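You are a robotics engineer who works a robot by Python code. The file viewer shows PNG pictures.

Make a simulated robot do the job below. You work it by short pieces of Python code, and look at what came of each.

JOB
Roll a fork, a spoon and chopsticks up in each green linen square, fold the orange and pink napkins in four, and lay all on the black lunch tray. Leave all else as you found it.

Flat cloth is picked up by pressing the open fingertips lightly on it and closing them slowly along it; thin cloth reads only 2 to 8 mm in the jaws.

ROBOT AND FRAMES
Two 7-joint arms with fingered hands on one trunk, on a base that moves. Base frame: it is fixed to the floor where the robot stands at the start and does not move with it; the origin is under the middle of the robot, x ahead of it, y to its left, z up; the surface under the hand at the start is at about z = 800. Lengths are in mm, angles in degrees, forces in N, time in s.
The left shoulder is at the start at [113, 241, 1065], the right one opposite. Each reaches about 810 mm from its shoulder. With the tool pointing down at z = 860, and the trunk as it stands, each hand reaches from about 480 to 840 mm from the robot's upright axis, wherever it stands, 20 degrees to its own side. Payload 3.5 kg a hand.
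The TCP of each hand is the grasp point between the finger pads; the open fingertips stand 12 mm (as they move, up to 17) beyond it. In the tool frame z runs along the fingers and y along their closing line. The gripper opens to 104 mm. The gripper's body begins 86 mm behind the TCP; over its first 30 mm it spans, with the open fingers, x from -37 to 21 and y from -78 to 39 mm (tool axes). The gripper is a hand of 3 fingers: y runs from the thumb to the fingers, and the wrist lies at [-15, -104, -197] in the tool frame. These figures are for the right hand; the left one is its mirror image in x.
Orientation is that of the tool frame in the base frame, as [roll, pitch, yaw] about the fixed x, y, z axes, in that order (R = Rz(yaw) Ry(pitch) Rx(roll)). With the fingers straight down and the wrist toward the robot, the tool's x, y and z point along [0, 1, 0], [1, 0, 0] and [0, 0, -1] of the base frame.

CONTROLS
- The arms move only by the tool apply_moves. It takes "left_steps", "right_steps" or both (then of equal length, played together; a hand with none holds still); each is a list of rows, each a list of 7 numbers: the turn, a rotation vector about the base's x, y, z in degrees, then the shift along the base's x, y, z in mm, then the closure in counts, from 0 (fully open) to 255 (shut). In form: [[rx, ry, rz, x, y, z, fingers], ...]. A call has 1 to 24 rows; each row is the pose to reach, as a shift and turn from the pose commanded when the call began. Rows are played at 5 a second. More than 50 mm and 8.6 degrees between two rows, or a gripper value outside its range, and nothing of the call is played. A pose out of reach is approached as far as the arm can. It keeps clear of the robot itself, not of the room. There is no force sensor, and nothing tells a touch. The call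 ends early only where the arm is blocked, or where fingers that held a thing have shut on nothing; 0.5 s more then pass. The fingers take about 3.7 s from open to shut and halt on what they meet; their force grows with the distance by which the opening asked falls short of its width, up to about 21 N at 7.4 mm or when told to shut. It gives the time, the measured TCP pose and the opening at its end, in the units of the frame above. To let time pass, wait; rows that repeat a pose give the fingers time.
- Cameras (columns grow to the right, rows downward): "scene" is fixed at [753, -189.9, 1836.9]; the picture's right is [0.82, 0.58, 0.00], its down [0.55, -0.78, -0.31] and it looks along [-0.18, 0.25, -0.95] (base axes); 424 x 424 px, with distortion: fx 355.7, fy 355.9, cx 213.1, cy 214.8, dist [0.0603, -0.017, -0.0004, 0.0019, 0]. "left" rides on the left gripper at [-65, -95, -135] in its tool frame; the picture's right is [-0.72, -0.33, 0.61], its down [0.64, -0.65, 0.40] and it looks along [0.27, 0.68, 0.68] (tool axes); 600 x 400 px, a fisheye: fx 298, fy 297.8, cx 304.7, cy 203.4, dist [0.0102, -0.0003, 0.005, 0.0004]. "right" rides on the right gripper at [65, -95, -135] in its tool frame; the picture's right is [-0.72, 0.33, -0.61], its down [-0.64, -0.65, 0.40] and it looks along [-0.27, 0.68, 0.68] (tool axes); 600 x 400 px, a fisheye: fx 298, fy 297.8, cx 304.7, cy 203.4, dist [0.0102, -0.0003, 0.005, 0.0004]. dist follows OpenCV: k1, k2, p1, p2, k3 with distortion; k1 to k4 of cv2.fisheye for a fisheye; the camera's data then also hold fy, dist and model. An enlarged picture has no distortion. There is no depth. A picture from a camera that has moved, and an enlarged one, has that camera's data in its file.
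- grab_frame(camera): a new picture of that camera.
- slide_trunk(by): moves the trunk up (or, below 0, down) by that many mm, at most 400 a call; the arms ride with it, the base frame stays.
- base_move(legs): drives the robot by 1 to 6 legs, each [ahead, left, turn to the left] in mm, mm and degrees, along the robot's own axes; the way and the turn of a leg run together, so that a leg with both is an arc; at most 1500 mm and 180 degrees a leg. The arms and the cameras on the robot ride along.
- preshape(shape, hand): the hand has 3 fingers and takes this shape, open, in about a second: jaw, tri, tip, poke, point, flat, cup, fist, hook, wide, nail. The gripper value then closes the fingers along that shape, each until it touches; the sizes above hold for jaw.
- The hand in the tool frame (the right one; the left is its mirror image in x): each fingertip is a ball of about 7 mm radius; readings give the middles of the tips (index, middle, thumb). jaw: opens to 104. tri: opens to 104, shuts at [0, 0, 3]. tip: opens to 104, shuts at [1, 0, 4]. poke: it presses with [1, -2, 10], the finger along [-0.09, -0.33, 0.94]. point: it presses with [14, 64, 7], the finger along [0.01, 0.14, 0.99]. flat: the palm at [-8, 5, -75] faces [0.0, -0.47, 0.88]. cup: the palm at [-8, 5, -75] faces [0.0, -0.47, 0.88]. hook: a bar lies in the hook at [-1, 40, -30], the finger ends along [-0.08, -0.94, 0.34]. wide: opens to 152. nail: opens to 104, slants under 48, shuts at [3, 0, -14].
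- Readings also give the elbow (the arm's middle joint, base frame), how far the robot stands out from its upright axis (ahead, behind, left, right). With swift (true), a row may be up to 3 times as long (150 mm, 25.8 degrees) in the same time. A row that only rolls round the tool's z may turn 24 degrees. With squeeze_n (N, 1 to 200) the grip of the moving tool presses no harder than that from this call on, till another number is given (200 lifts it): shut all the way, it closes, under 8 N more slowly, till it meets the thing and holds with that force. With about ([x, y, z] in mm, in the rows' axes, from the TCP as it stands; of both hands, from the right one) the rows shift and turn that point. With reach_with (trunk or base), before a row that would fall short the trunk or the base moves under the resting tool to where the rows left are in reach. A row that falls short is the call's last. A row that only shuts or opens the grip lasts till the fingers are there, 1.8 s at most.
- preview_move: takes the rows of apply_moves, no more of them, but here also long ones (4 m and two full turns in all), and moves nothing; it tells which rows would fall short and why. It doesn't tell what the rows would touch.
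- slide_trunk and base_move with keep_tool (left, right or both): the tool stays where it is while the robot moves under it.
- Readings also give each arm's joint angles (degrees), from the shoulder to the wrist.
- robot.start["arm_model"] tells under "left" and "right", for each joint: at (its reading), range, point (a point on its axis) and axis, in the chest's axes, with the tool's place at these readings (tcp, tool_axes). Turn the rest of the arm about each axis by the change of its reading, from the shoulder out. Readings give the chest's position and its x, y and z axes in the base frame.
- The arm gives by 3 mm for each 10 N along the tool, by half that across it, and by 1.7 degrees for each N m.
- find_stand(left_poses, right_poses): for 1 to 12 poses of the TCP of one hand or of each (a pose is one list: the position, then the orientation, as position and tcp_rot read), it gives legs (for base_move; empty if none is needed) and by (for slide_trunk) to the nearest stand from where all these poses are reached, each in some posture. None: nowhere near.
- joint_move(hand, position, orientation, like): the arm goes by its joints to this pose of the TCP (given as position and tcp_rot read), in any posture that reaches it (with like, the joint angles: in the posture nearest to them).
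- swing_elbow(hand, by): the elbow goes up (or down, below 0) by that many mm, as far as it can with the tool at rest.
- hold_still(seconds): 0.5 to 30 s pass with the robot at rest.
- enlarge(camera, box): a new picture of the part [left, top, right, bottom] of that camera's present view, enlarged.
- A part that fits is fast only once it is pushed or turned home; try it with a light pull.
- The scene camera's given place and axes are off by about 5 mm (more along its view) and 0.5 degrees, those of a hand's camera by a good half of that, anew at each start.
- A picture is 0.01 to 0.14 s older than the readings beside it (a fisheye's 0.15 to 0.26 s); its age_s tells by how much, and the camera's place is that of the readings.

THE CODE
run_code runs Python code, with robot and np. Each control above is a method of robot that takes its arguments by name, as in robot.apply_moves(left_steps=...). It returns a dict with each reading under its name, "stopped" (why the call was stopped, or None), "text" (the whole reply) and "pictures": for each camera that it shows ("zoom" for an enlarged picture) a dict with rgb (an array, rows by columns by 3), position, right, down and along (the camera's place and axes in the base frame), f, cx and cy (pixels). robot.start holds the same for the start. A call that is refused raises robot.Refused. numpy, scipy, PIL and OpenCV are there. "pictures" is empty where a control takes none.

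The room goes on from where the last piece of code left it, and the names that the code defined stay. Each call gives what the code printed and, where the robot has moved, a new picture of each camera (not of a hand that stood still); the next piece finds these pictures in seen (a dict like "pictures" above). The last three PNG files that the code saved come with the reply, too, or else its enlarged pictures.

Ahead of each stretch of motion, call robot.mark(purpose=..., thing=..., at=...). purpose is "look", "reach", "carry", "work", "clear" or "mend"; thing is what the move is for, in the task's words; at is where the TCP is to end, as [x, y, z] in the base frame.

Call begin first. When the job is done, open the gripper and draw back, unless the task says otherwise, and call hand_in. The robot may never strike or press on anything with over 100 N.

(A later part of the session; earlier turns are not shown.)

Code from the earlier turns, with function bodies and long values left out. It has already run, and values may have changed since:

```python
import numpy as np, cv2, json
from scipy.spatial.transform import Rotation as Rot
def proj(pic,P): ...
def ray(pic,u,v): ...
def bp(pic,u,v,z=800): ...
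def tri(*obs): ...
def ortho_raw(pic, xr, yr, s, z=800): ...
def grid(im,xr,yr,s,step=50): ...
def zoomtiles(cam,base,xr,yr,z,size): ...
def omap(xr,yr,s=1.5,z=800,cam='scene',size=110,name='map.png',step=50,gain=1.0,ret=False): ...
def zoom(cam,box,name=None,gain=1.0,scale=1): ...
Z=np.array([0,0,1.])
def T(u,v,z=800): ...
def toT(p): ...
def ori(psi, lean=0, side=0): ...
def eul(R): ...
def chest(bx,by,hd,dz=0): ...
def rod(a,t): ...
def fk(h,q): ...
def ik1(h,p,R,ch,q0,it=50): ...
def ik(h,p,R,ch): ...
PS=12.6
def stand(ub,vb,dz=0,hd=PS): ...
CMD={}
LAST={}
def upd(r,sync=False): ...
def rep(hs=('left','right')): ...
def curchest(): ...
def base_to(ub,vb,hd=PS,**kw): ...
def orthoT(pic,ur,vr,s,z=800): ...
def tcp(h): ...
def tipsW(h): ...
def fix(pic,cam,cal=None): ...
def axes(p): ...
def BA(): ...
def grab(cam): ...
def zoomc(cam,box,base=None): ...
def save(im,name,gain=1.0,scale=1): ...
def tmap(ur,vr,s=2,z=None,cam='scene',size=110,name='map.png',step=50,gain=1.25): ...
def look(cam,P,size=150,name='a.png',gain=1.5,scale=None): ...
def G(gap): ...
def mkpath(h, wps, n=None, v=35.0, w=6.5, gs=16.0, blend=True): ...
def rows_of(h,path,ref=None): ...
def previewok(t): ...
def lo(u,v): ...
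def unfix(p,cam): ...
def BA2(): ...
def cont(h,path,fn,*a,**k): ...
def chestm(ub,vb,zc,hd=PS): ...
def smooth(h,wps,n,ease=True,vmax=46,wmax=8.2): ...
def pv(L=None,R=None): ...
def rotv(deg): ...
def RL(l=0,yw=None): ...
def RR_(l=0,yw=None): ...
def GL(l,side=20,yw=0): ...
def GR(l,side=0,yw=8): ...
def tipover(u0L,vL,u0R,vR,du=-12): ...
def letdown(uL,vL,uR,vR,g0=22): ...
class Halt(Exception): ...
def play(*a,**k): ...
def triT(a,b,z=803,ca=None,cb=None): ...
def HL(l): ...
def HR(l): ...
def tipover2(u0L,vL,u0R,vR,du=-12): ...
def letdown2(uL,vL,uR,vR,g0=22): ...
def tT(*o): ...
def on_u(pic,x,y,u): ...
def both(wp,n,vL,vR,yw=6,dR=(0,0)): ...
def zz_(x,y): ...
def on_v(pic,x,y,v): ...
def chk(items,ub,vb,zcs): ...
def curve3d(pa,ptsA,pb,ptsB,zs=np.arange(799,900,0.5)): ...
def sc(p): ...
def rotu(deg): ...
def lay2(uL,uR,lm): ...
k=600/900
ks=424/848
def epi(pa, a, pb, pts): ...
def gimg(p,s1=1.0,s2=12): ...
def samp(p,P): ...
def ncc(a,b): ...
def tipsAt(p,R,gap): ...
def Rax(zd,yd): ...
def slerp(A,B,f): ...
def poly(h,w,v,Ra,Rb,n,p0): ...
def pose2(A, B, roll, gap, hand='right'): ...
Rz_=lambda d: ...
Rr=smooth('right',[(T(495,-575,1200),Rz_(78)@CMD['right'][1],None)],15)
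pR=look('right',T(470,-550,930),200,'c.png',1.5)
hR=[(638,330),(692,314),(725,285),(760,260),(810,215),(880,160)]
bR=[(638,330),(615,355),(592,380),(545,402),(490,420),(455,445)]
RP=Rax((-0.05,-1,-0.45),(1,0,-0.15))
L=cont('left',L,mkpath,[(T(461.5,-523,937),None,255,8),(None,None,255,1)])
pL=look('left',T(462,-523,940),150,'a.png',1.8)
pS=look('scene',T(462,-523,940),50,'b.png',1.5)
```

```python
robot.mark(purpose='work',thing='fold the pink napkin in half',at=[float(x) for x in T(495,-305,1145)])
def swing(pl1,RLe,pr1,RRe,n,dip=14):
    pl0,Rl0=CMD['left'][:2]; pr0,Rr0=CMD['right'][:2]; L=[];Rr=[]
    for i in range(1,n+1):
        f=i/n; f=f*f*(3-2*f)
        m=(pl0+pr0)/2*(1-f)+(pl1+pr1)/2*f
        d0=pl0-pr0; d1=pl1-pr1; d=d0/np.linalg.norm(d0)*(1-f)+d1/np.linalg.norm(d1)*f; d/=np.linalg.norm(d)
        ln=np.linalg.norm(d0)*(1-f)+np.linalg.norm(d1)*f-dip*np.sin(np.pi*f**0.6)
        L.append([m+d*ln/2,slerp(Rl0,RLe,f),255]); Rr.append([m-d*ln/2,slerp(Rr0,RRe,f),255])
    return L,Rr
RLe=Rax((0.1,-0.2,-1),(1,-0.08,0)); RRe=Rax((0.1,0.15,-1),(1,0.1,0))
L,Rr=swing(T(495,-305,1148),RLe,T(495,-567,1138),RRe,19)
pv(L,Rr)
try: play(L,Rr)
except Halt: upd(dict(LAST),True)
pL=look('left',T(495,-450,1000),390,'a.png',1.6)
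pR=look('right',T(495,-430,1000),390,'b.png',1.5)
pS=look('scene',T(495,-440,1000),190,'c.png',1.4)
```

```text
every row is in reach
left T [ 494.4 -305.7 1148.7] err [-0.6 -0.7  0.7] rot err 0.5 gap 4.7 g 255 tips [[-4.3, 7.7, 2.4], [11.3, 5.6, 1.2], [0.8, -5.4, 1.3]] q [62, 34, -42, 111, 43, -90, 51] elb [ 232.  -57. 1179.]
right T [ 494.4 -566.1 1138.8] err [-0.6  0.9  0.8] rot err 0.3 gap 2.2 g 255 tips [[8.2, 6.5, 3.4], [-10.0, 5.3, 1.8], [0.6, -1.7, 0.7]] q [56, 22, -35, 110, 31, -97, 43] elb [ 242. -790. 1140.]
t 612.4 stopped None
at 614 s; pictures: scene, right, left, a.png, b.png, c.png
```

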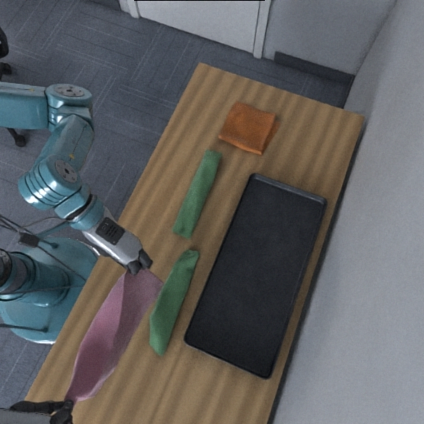

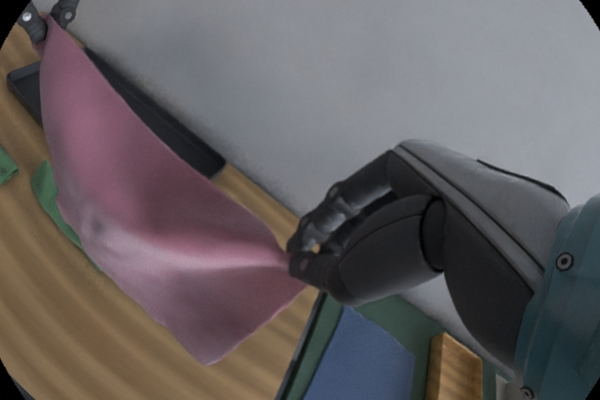

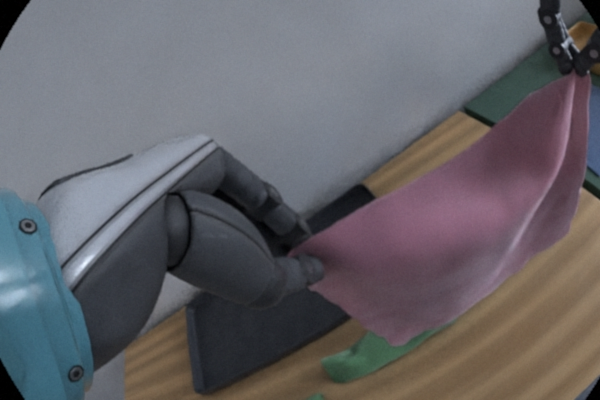

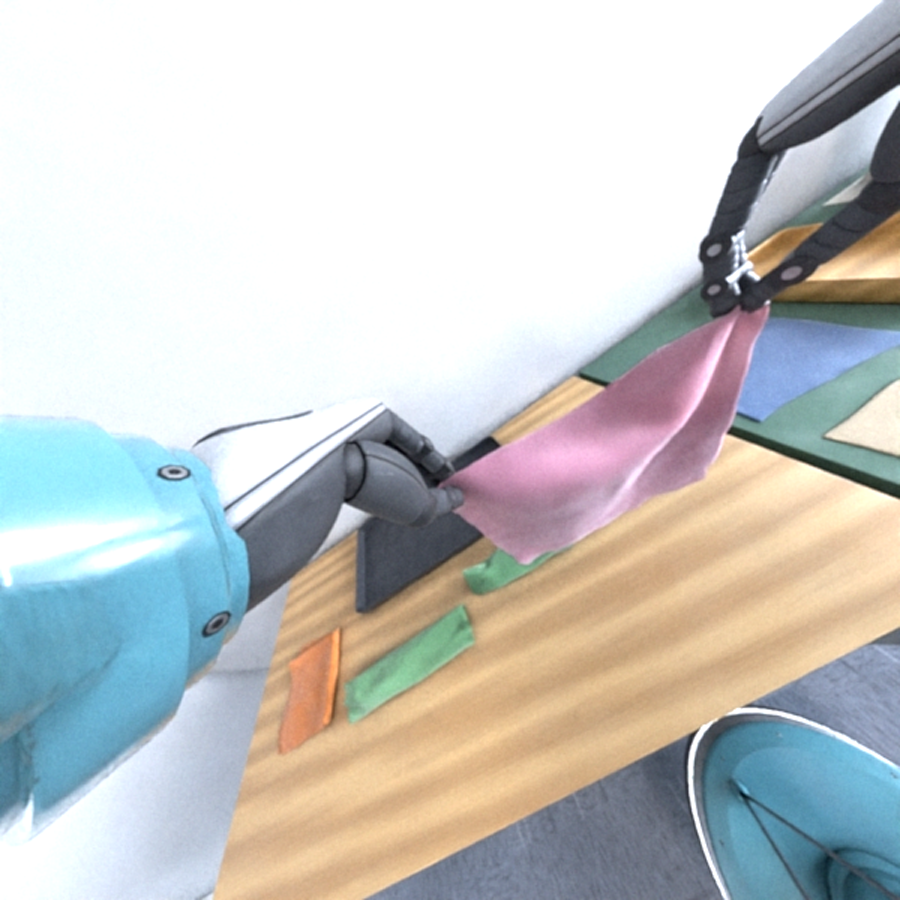

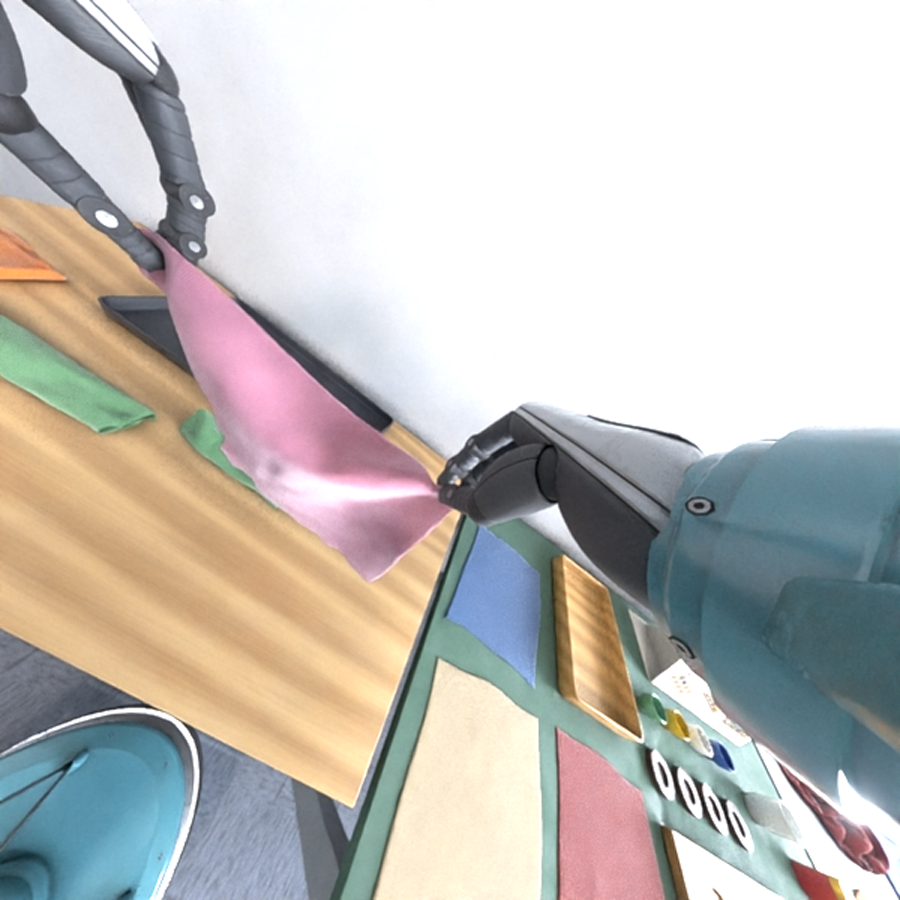

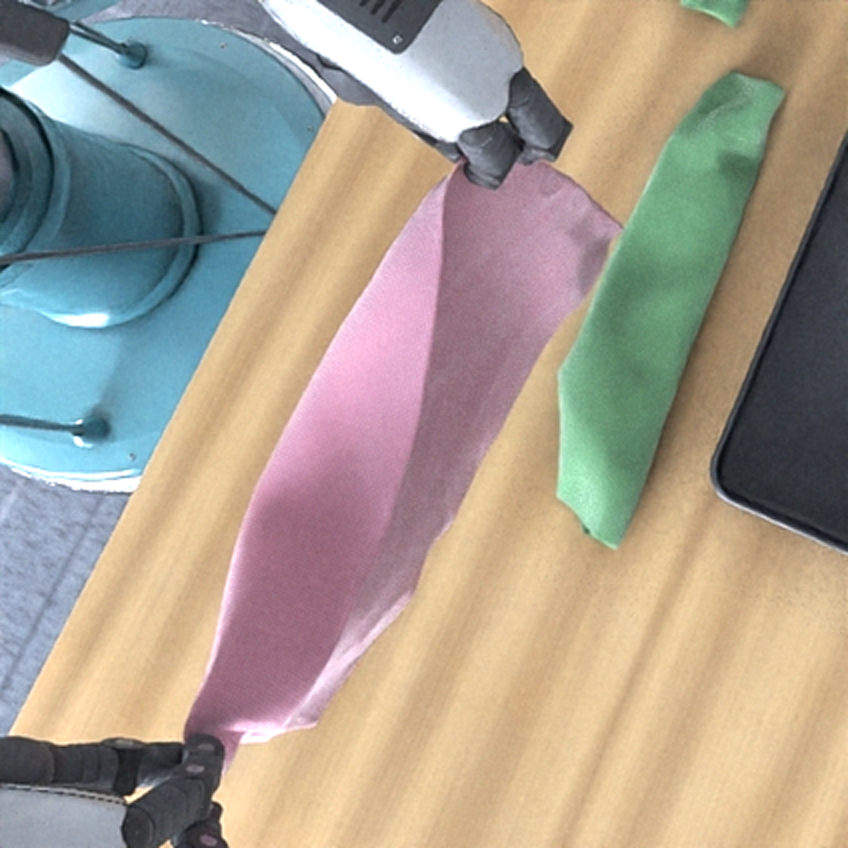

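```python
L=mkpath('left',[(T(492,-299,1148),None,None,4)]); Rr=mkpath('right',[(T(492,-575,1130),None,None,4)])
try: play(L,Rr)
except Halt: upd(dict(LAST),True)
pL=look('left',T(495,-530,1100),200,'a.png',1.6)
pR=look('right',T(495,-450,1050),390,'b.png',1.5)
pS=look('scene',T(495,-440,1000),190,'c.png',1.4)
```

```text
left T [ 491.7 -299.2 1148.3] err [-0.3 -0.2  0.3] rot err 0.6 gap 4.7 g 255 tips [[-4.3, 7.7, 2.4], [11.3, 5.6, 1.2], [0.8, -5.4, 1.3]] q [61, 36, -41, 112, 44, -89, 51] elb [ 228.  -51. 1178.]
right T [ 491.2 -574.6 1130.8] err [-0.8  0.4  0.8] rot err 0.2 gap 2.2 g 255 tips [[8.2, 6.5, 3.4], [-10.0, 5.3, 1.8], [0.6, -1.7, 0.7]] q [54, 24, -34, 112, 31, -96, 43] elb [ 234. -798. 1135.]
t 615.0 stopped None
at 616 s; pictures: scene, right, left, a.png, b.png, c.png
```

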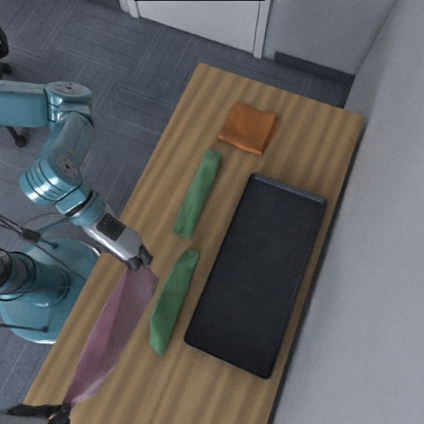

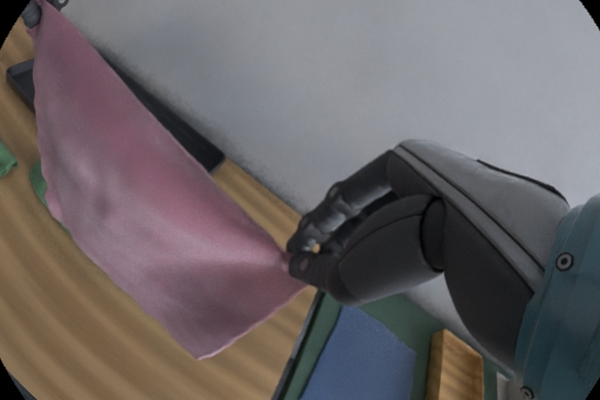

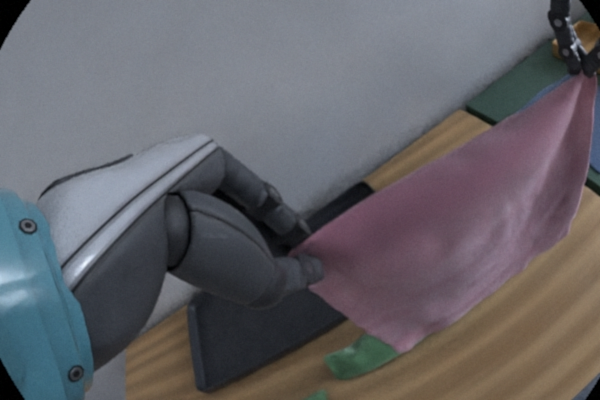

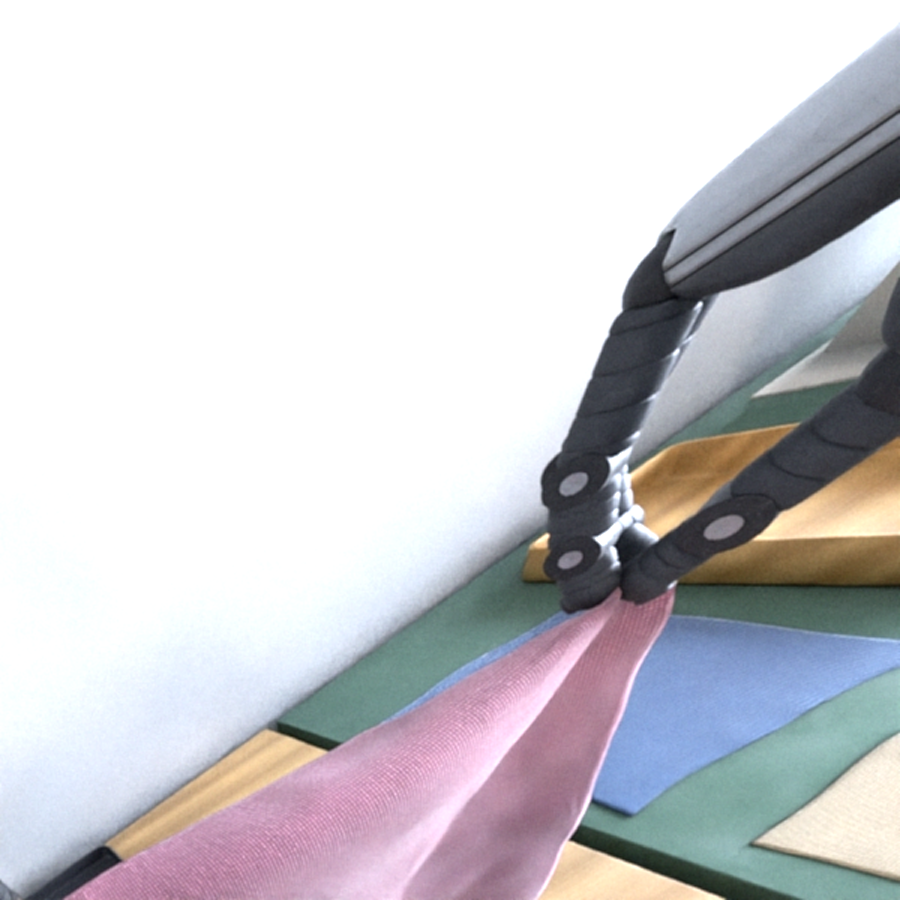

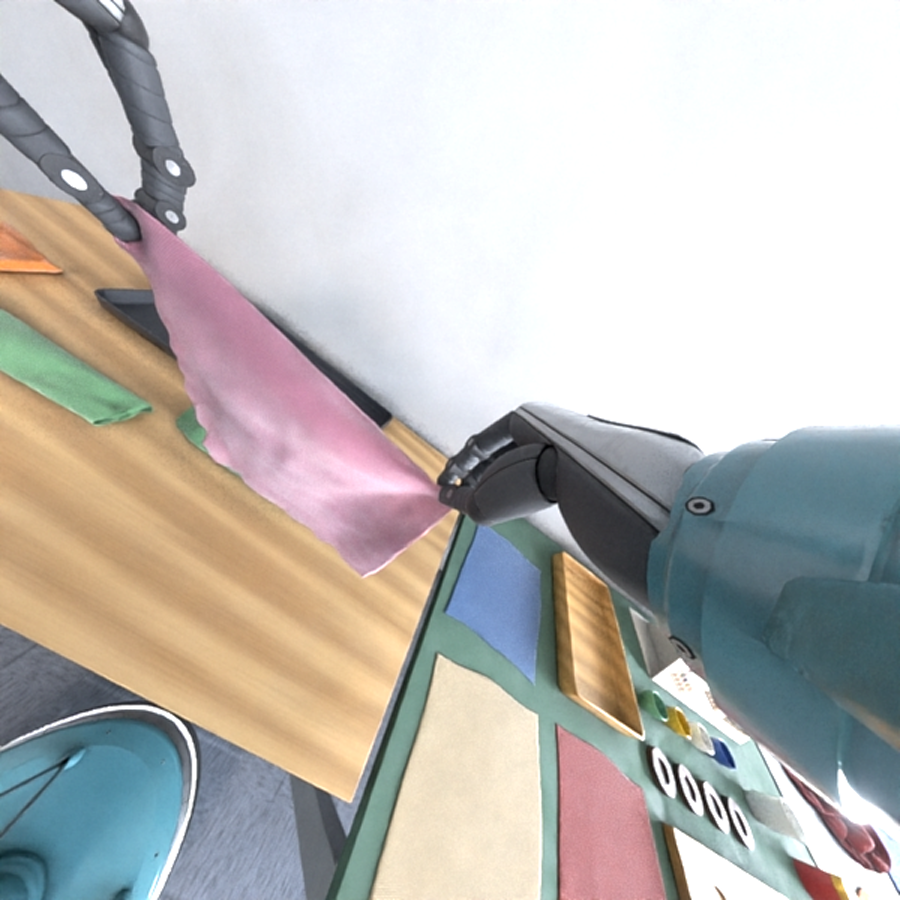

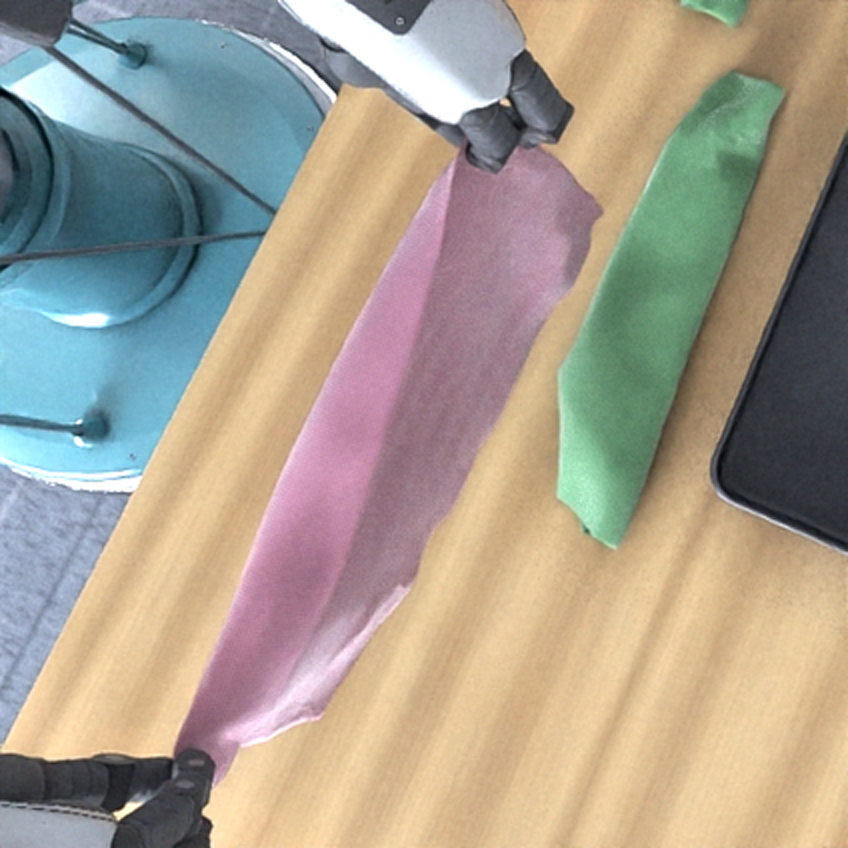

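```python
pL=look('left',T(495,-450,900),300,'a.png',1.6)
print('Q',tT((pR,365*k,577*k),(pS,322*ks,716*ks)))
print('P',tT((pR,207*k,455*k),(pS,602*ks,210*ks)),tT((pR,204*k,445*k),(pS,602*ks,210*ks)))
for z in(1130,1120,1110,1100): print(z,[np.round(toT(bp(pS,a[0]*ks,a[1]*ks,z)),0).tolist() for a in[(390,420),(335,590),(295,665),(300,450),(225,640)]])
```

```text
Q (array([ 476.9, -594.3,  875.9]), [3.8, 3.8])
P (array([ 498. , -287.5,  859.1]), [1.1, 1.1]) (array([ 500.8, -287.4,  882.3]), [3.4, 3.4])
1130 [[507.0, -421.0, 1130.0], [517.0, -490.0, 1130.0], [515.0, -521.0, 1130.0], [477.0, -447.0, 1130.0], [484.0, -524.0, 1130.0]]
1120 [[504.0, -422.0, 1120.0], [515.0, -492.0, 1120.0], [513.0, -524.0, 1120.0], [474.0, -448.0, 1120.0], [481.0, -526.0, 1120.0]]
1110 [[502.0, -423.0, 1110.0], [512.0, -494.0, 1110.0], [510.0, -526.0, 1110.0], [471.0, -449.0, 1110.0], [478.0, -529.0, 1110.0]]
1100 [[499.0, -424.0, 1100.0], [510.0, -496.0, 1100.0], [508.0, -528.0, 1100.0], [468.0, -451.0, 1100.0], [475.0, -531.0, 1100.0]]
at 616 s; pictures: a.png
```

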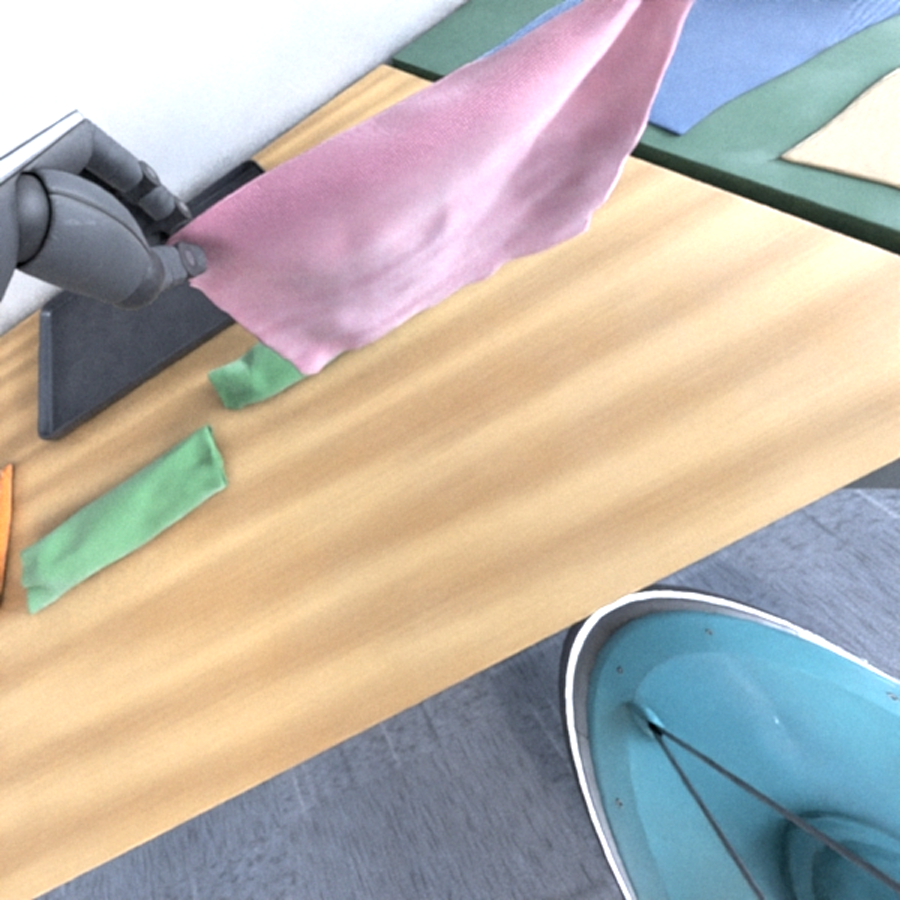

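```python
from scipy.interpolate import PchipInterpolator as PI
def curve(pts,n,ease=0.65):
    pts=np.array(pts,float); d=np.r_[0,np.cumsum(np.linalg.norm(np.diff(pts[:,:2],axis=0),axis=1))]; f=PI(d/d[-1],pts)
    s=np.arange(1,n+1)/n; return f((1-ease)*s+ease*s*s*(3-2*s))
cv=curve([(492,1148,0),(514,1124,0),(494,1090,-2),(445,1045,-4),(385,990,-6),(334,948,-6)],17,0.5)
L=[[T(u,-299,z),rotv(l)@RLe,255] for u,z,l in cv]
Rr=[[T(u,-574,z-18-9*min(1,(i+1)/4)),rotv(l)@RRe,255] for i,(u,z,l) in enumerate(cv)]
pv(L,Rr)
try: play(L,Rr)
except Halt: upd(dict(LAST),True)
tmap((290,530),(-620,-260),2.5,z=802,cam='scene',size=110,name='a.png',step=20)
pL=look('left',T(380,-420,850),390,'b.png',1.4)
pR=look('right',T(380,-460,850),390,'c.png',1.4)
```

```text
every row is in reach
left T [ 333.2 -299.4  948.7] err [-0.8 -0.4  0.7] rot err 0.4 gap 4.7 g 255 tips [[-4.3, 7.7, 2.4], [11.3, 5.6, 1.2], [0.8, -5.4, 1.3]] q [17, 51, -53, 137, -1, -68, 71] elb [  65.    7. 1099.]
right T [ 333.2 -573.6  921.9] err [-0.8  0.4  0.9] rot err 0.5 gap 2.2 g 255 tips [[8.2, 6.5, 3.4], [-10.0, 5.3, 1.8], [0.6, -1.7, 0.7]] q [8, 36, -46, 131, -7, -69, 58] elb [  38. -855. 1045.]
t 619.4 stopped None
at 620 s; pictures: scene, right, left, a.png, b.png, c.png
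```

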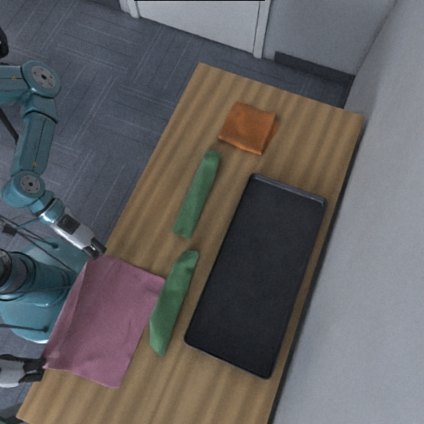

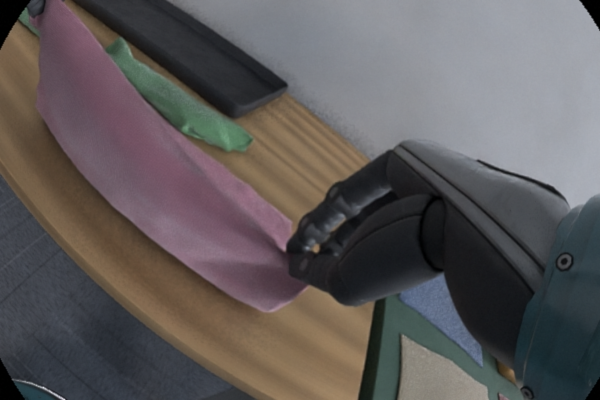

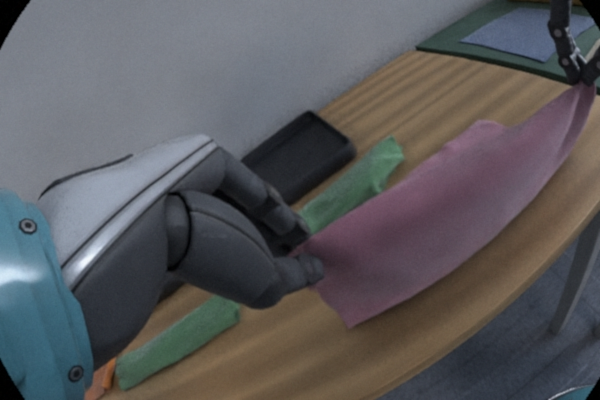

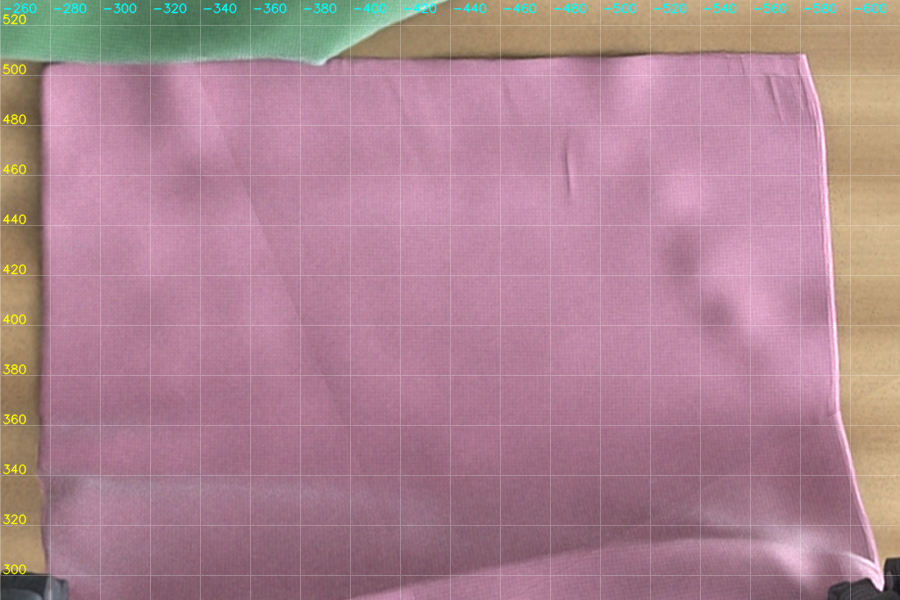

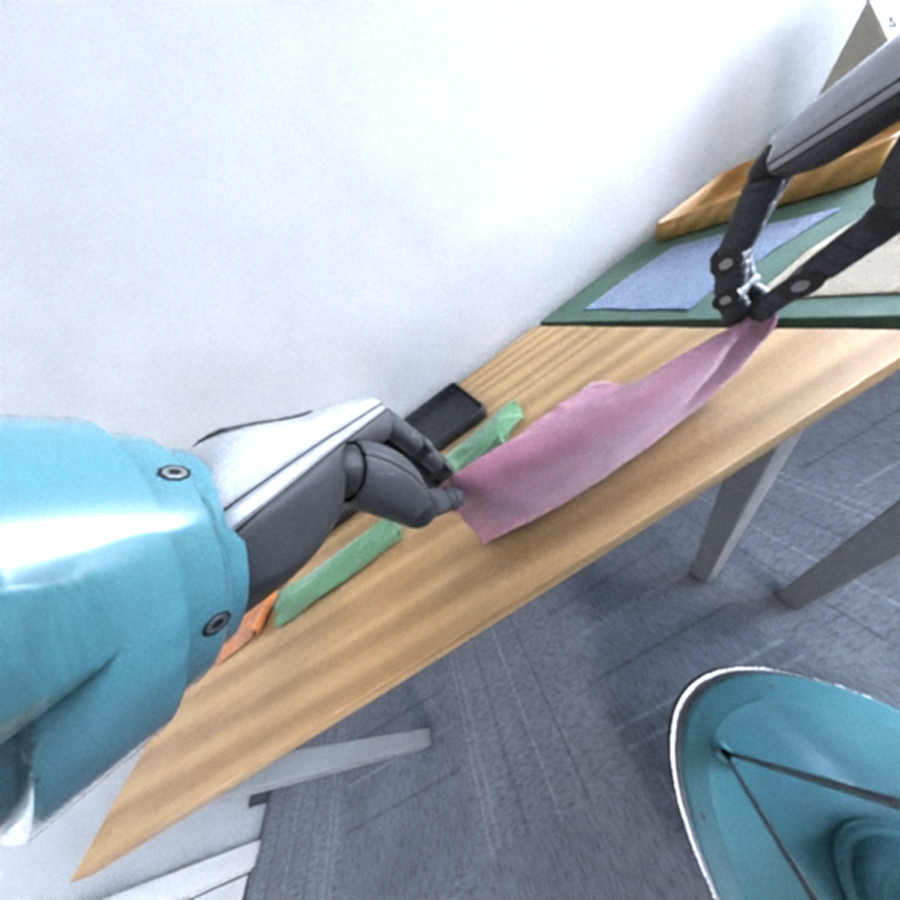

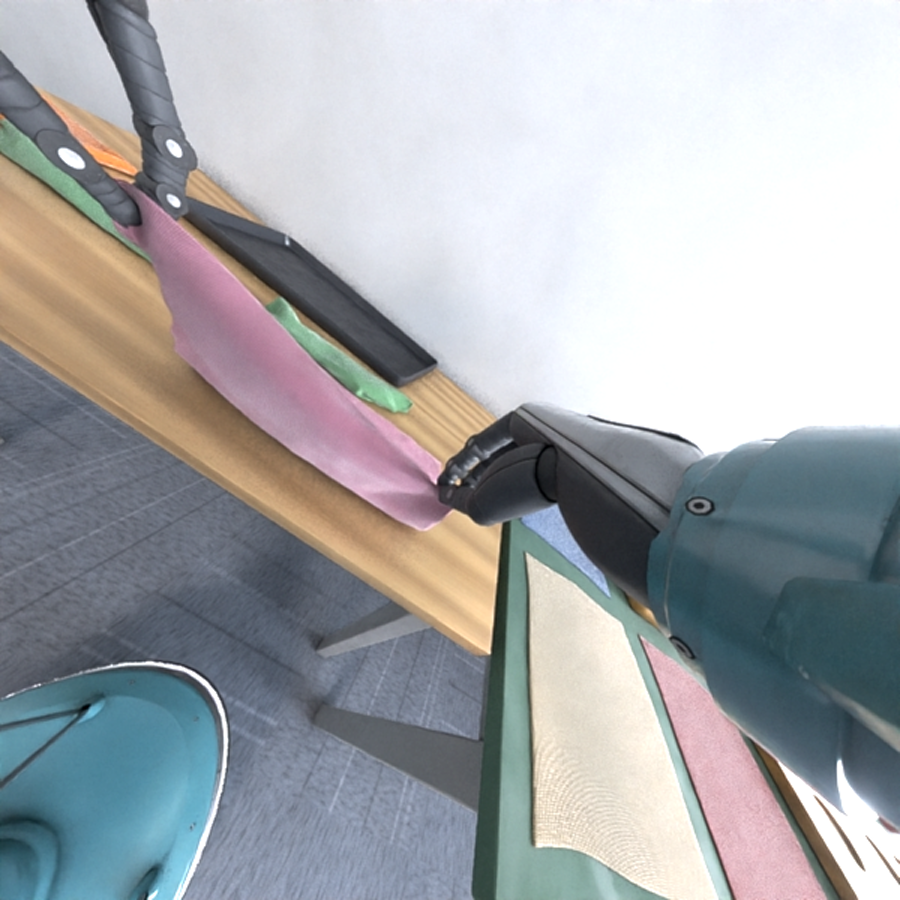

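```python
rep()
```

```text
left T [ 333.2 -299.4  948.7] err [-0.8 -0.4  0.7] rot err 0.4 gap 4.7 g 255 tips [[-4.3, 7.7, 2.4], [11.3, 5.6, 1.2], [0.8, -5.4, 1.3]] q [17, 51, -53, 137, -1, -68, 71] elb [  65.    7. 1099.]
right T [ 333.2 -573.6  921.9] err [-0.8  0.4  0.9] rot err 0.5 gap 2.2 g 255 tips [[8.2, 6.5, 3.4], [-10.0, 5.3, 1.8], [0.6, -1.7, 0.7]] q [8, 36, -46, 131, -7, -69, 58] elb [  38. -855. 1045.]
t 619.4 stopped None
at 620 s; pictures: none, as the robot has not moved
```

```python
tmap((250,650),(-700,-150),1.8,name='map.png',size=130)
save(grab('left')['rgb'],'l.png',1.4,1.5); save(grab('right')['rgb'],'r.png',1.4,1.5)
```

```text
at 620 s; pictures: map.png, l.png, r.png
```

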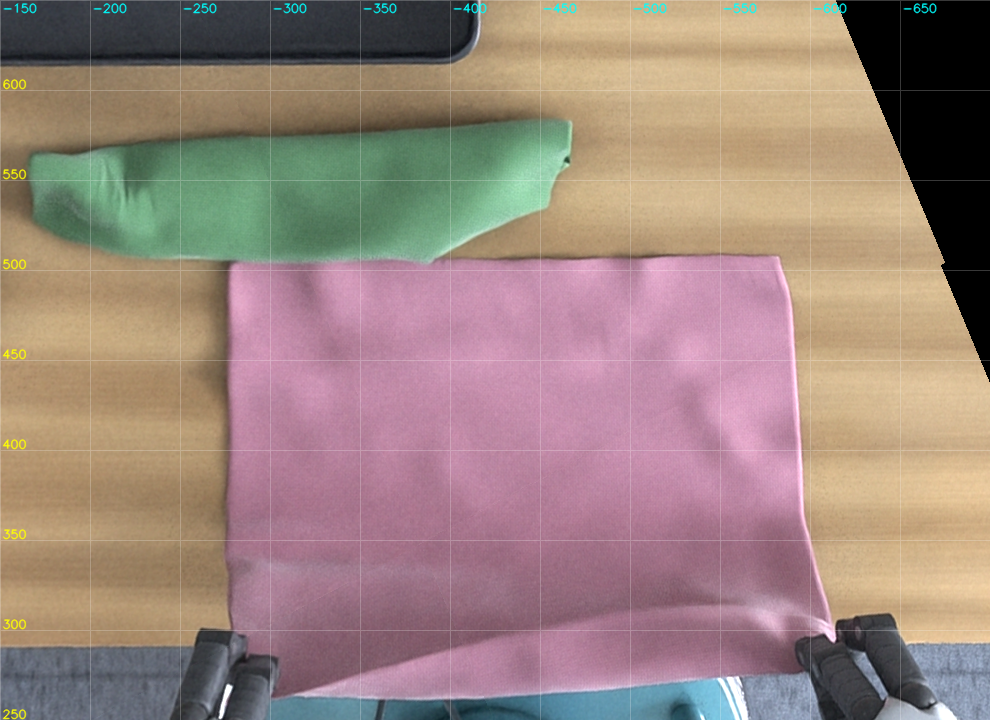

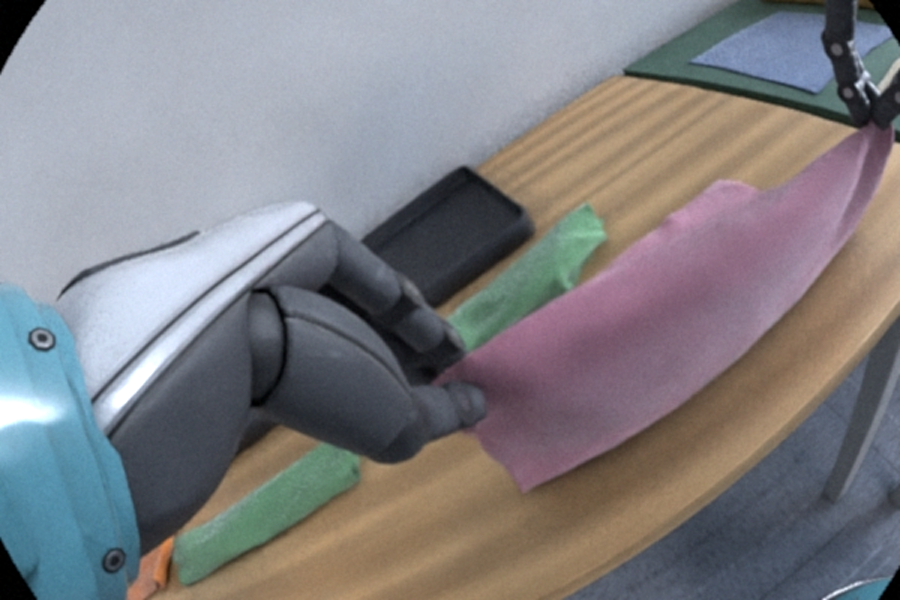

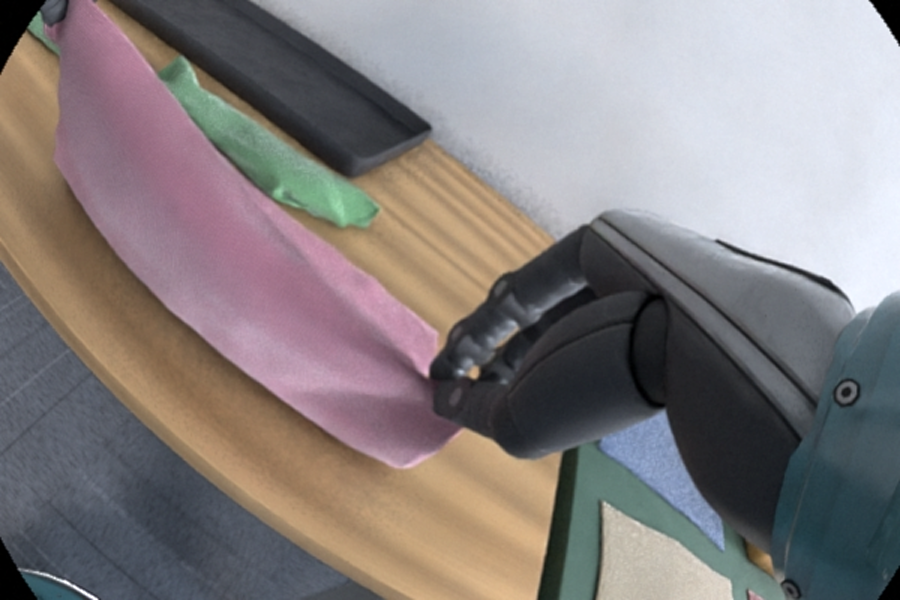

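```python
cl=curve([(334,948,-6),(400,935,0),(455,895,7),(482,852,12)],11)
cr=curve([(334,921,-6),(390,912,-1),(436,882,3),(458,852,5)],11)
n=len(cl)
L=[[T(c[0],-299+3*(i+1)/n,c[1]),rotv(c[2])@RLe,255] for i,c in enumerate(cl)]
Rr=[[T(c[0],-574+6*(i+1)/n,c[1]),rotv(c[2])@RRe,255] for i,c in enumerate(cr)]
pv(L+[[T(490,-296,826),rotv(12)@RLe,255]],Rr+[[T(464,-567,820),rotv(5)@RRe,255]])
robot.mark(purpose='work',thing='pink napkin',at=[float(x) for x in L[-1][0]])
play(L,Rr); rep()
tmap((250,650),(-700,-150),1.8,name='map.png',size=130)
save(grab('left')['rgb'],'l.png',1.4,1.5); save(grab('right')['rgb'],'r.png',1.4,1.5)
```

```text
every row is in reach
left T [ 481.4 -296.   852.8] err [-0.6 -0.   0.8] rot err 0.3 gap 4.7 g 255 tips [[-4.3, 7.7, 2.4], [11.3, 5.6, 1.2], [0.8, -5.4, 1.3]] q [40, 32, -56, 84, 34, -55, 46] elb [ 175.  -74. 1092.]
right T [ 457.1 -566.9  852.7] err [-0.9  1.1  0.7] rot err 0.5 gap 2.5 g 255 tips [[8.2, 6.5, 3.4], [-10.0, 5.3, 1.8], [0.6, -1.7, 0.7]] q [28, 24, -46, 94, 15, -59, 45] elb [ 136. -799. 1048.]
t 622.5 stopped None
left T [ 481.4 -296.   852.8] err [-0.6 -0.   0.8] rot err 0.3 gap 4.7 g 255 tips [[-4.3, 7.7, 2.4], [11.3, 5.6, 1.2], [0.8, -5.4, 1.3]] q [40, 32, -56, 84, 34, -55, 46] elb [ 175.  -74. 1092.]
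right T [ 457.1 -566.9  852.7] err [-0.9  1.1  0.7] rot err 0.5 gap 2.5 g 255 tips [[8.2, 6.5, 3.4], [-10.0, 5.3, 1.8], [0.6, -1.7, 0.7]] q [28, 24, -46, 94, 15, -59, 45] elb [ 136. -799. 1048.]
t 622.5 stopped None
at 622 s; pictures: scene, right, left, map.png, l.png, r.png
```

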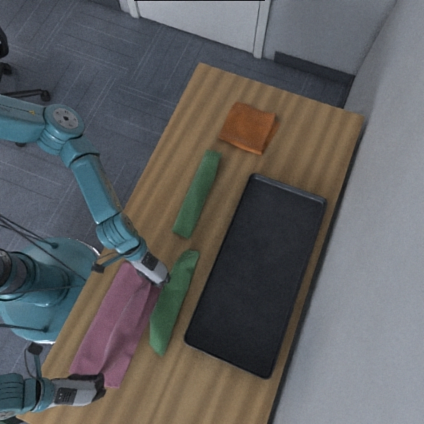

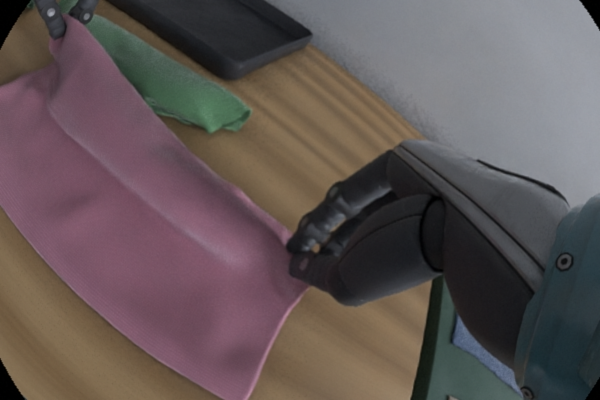

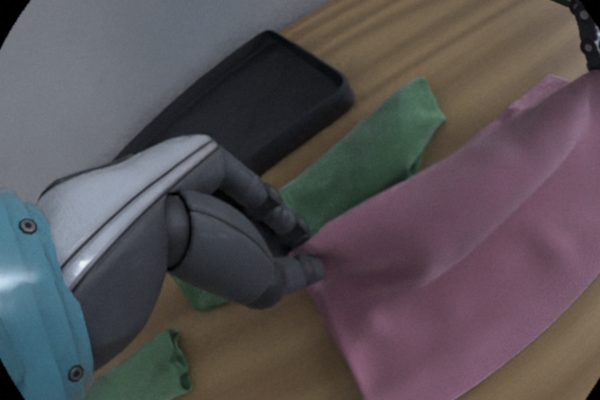

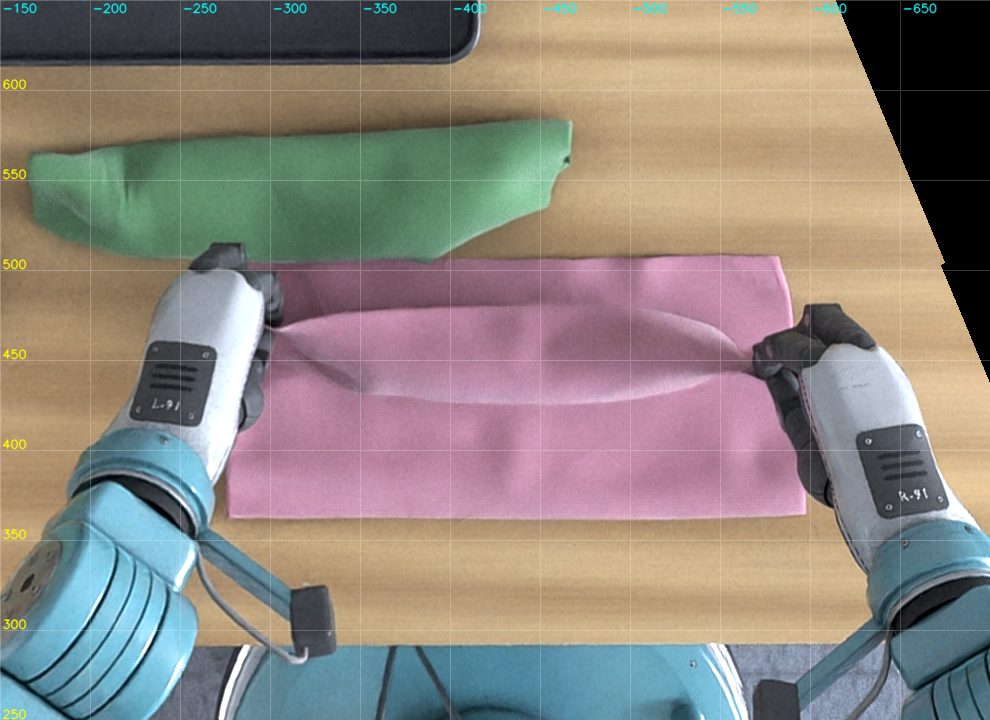

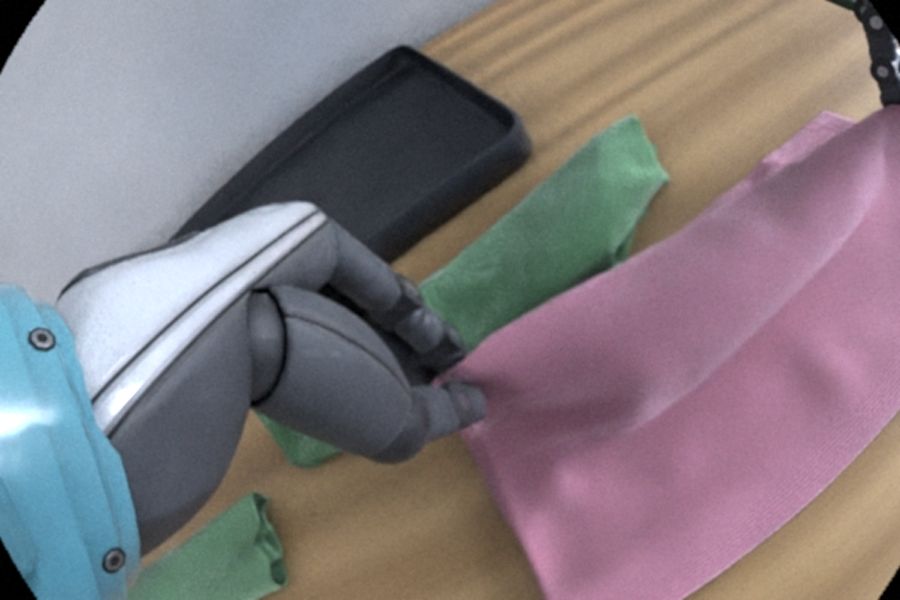

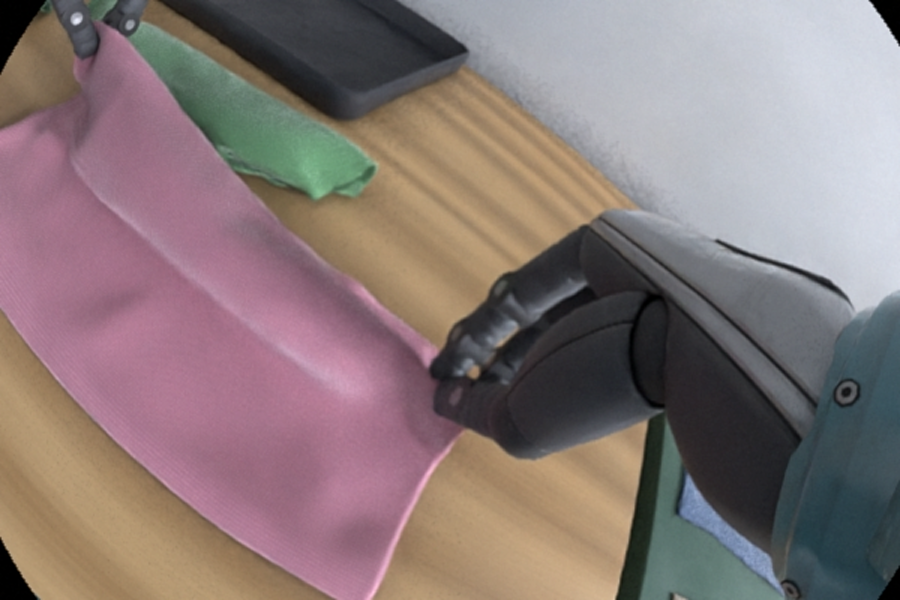

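```python
a=look('left',T(470,-560,835),110,'a.png',1.6)
b=look('scene',T(470,-565,835),70,'b.png',1.4)
c=look('right',T(470,-560,835),170,'c.png',1.6)
```

```text
at 622 s; pictures: a.png, b.png, c.png
```

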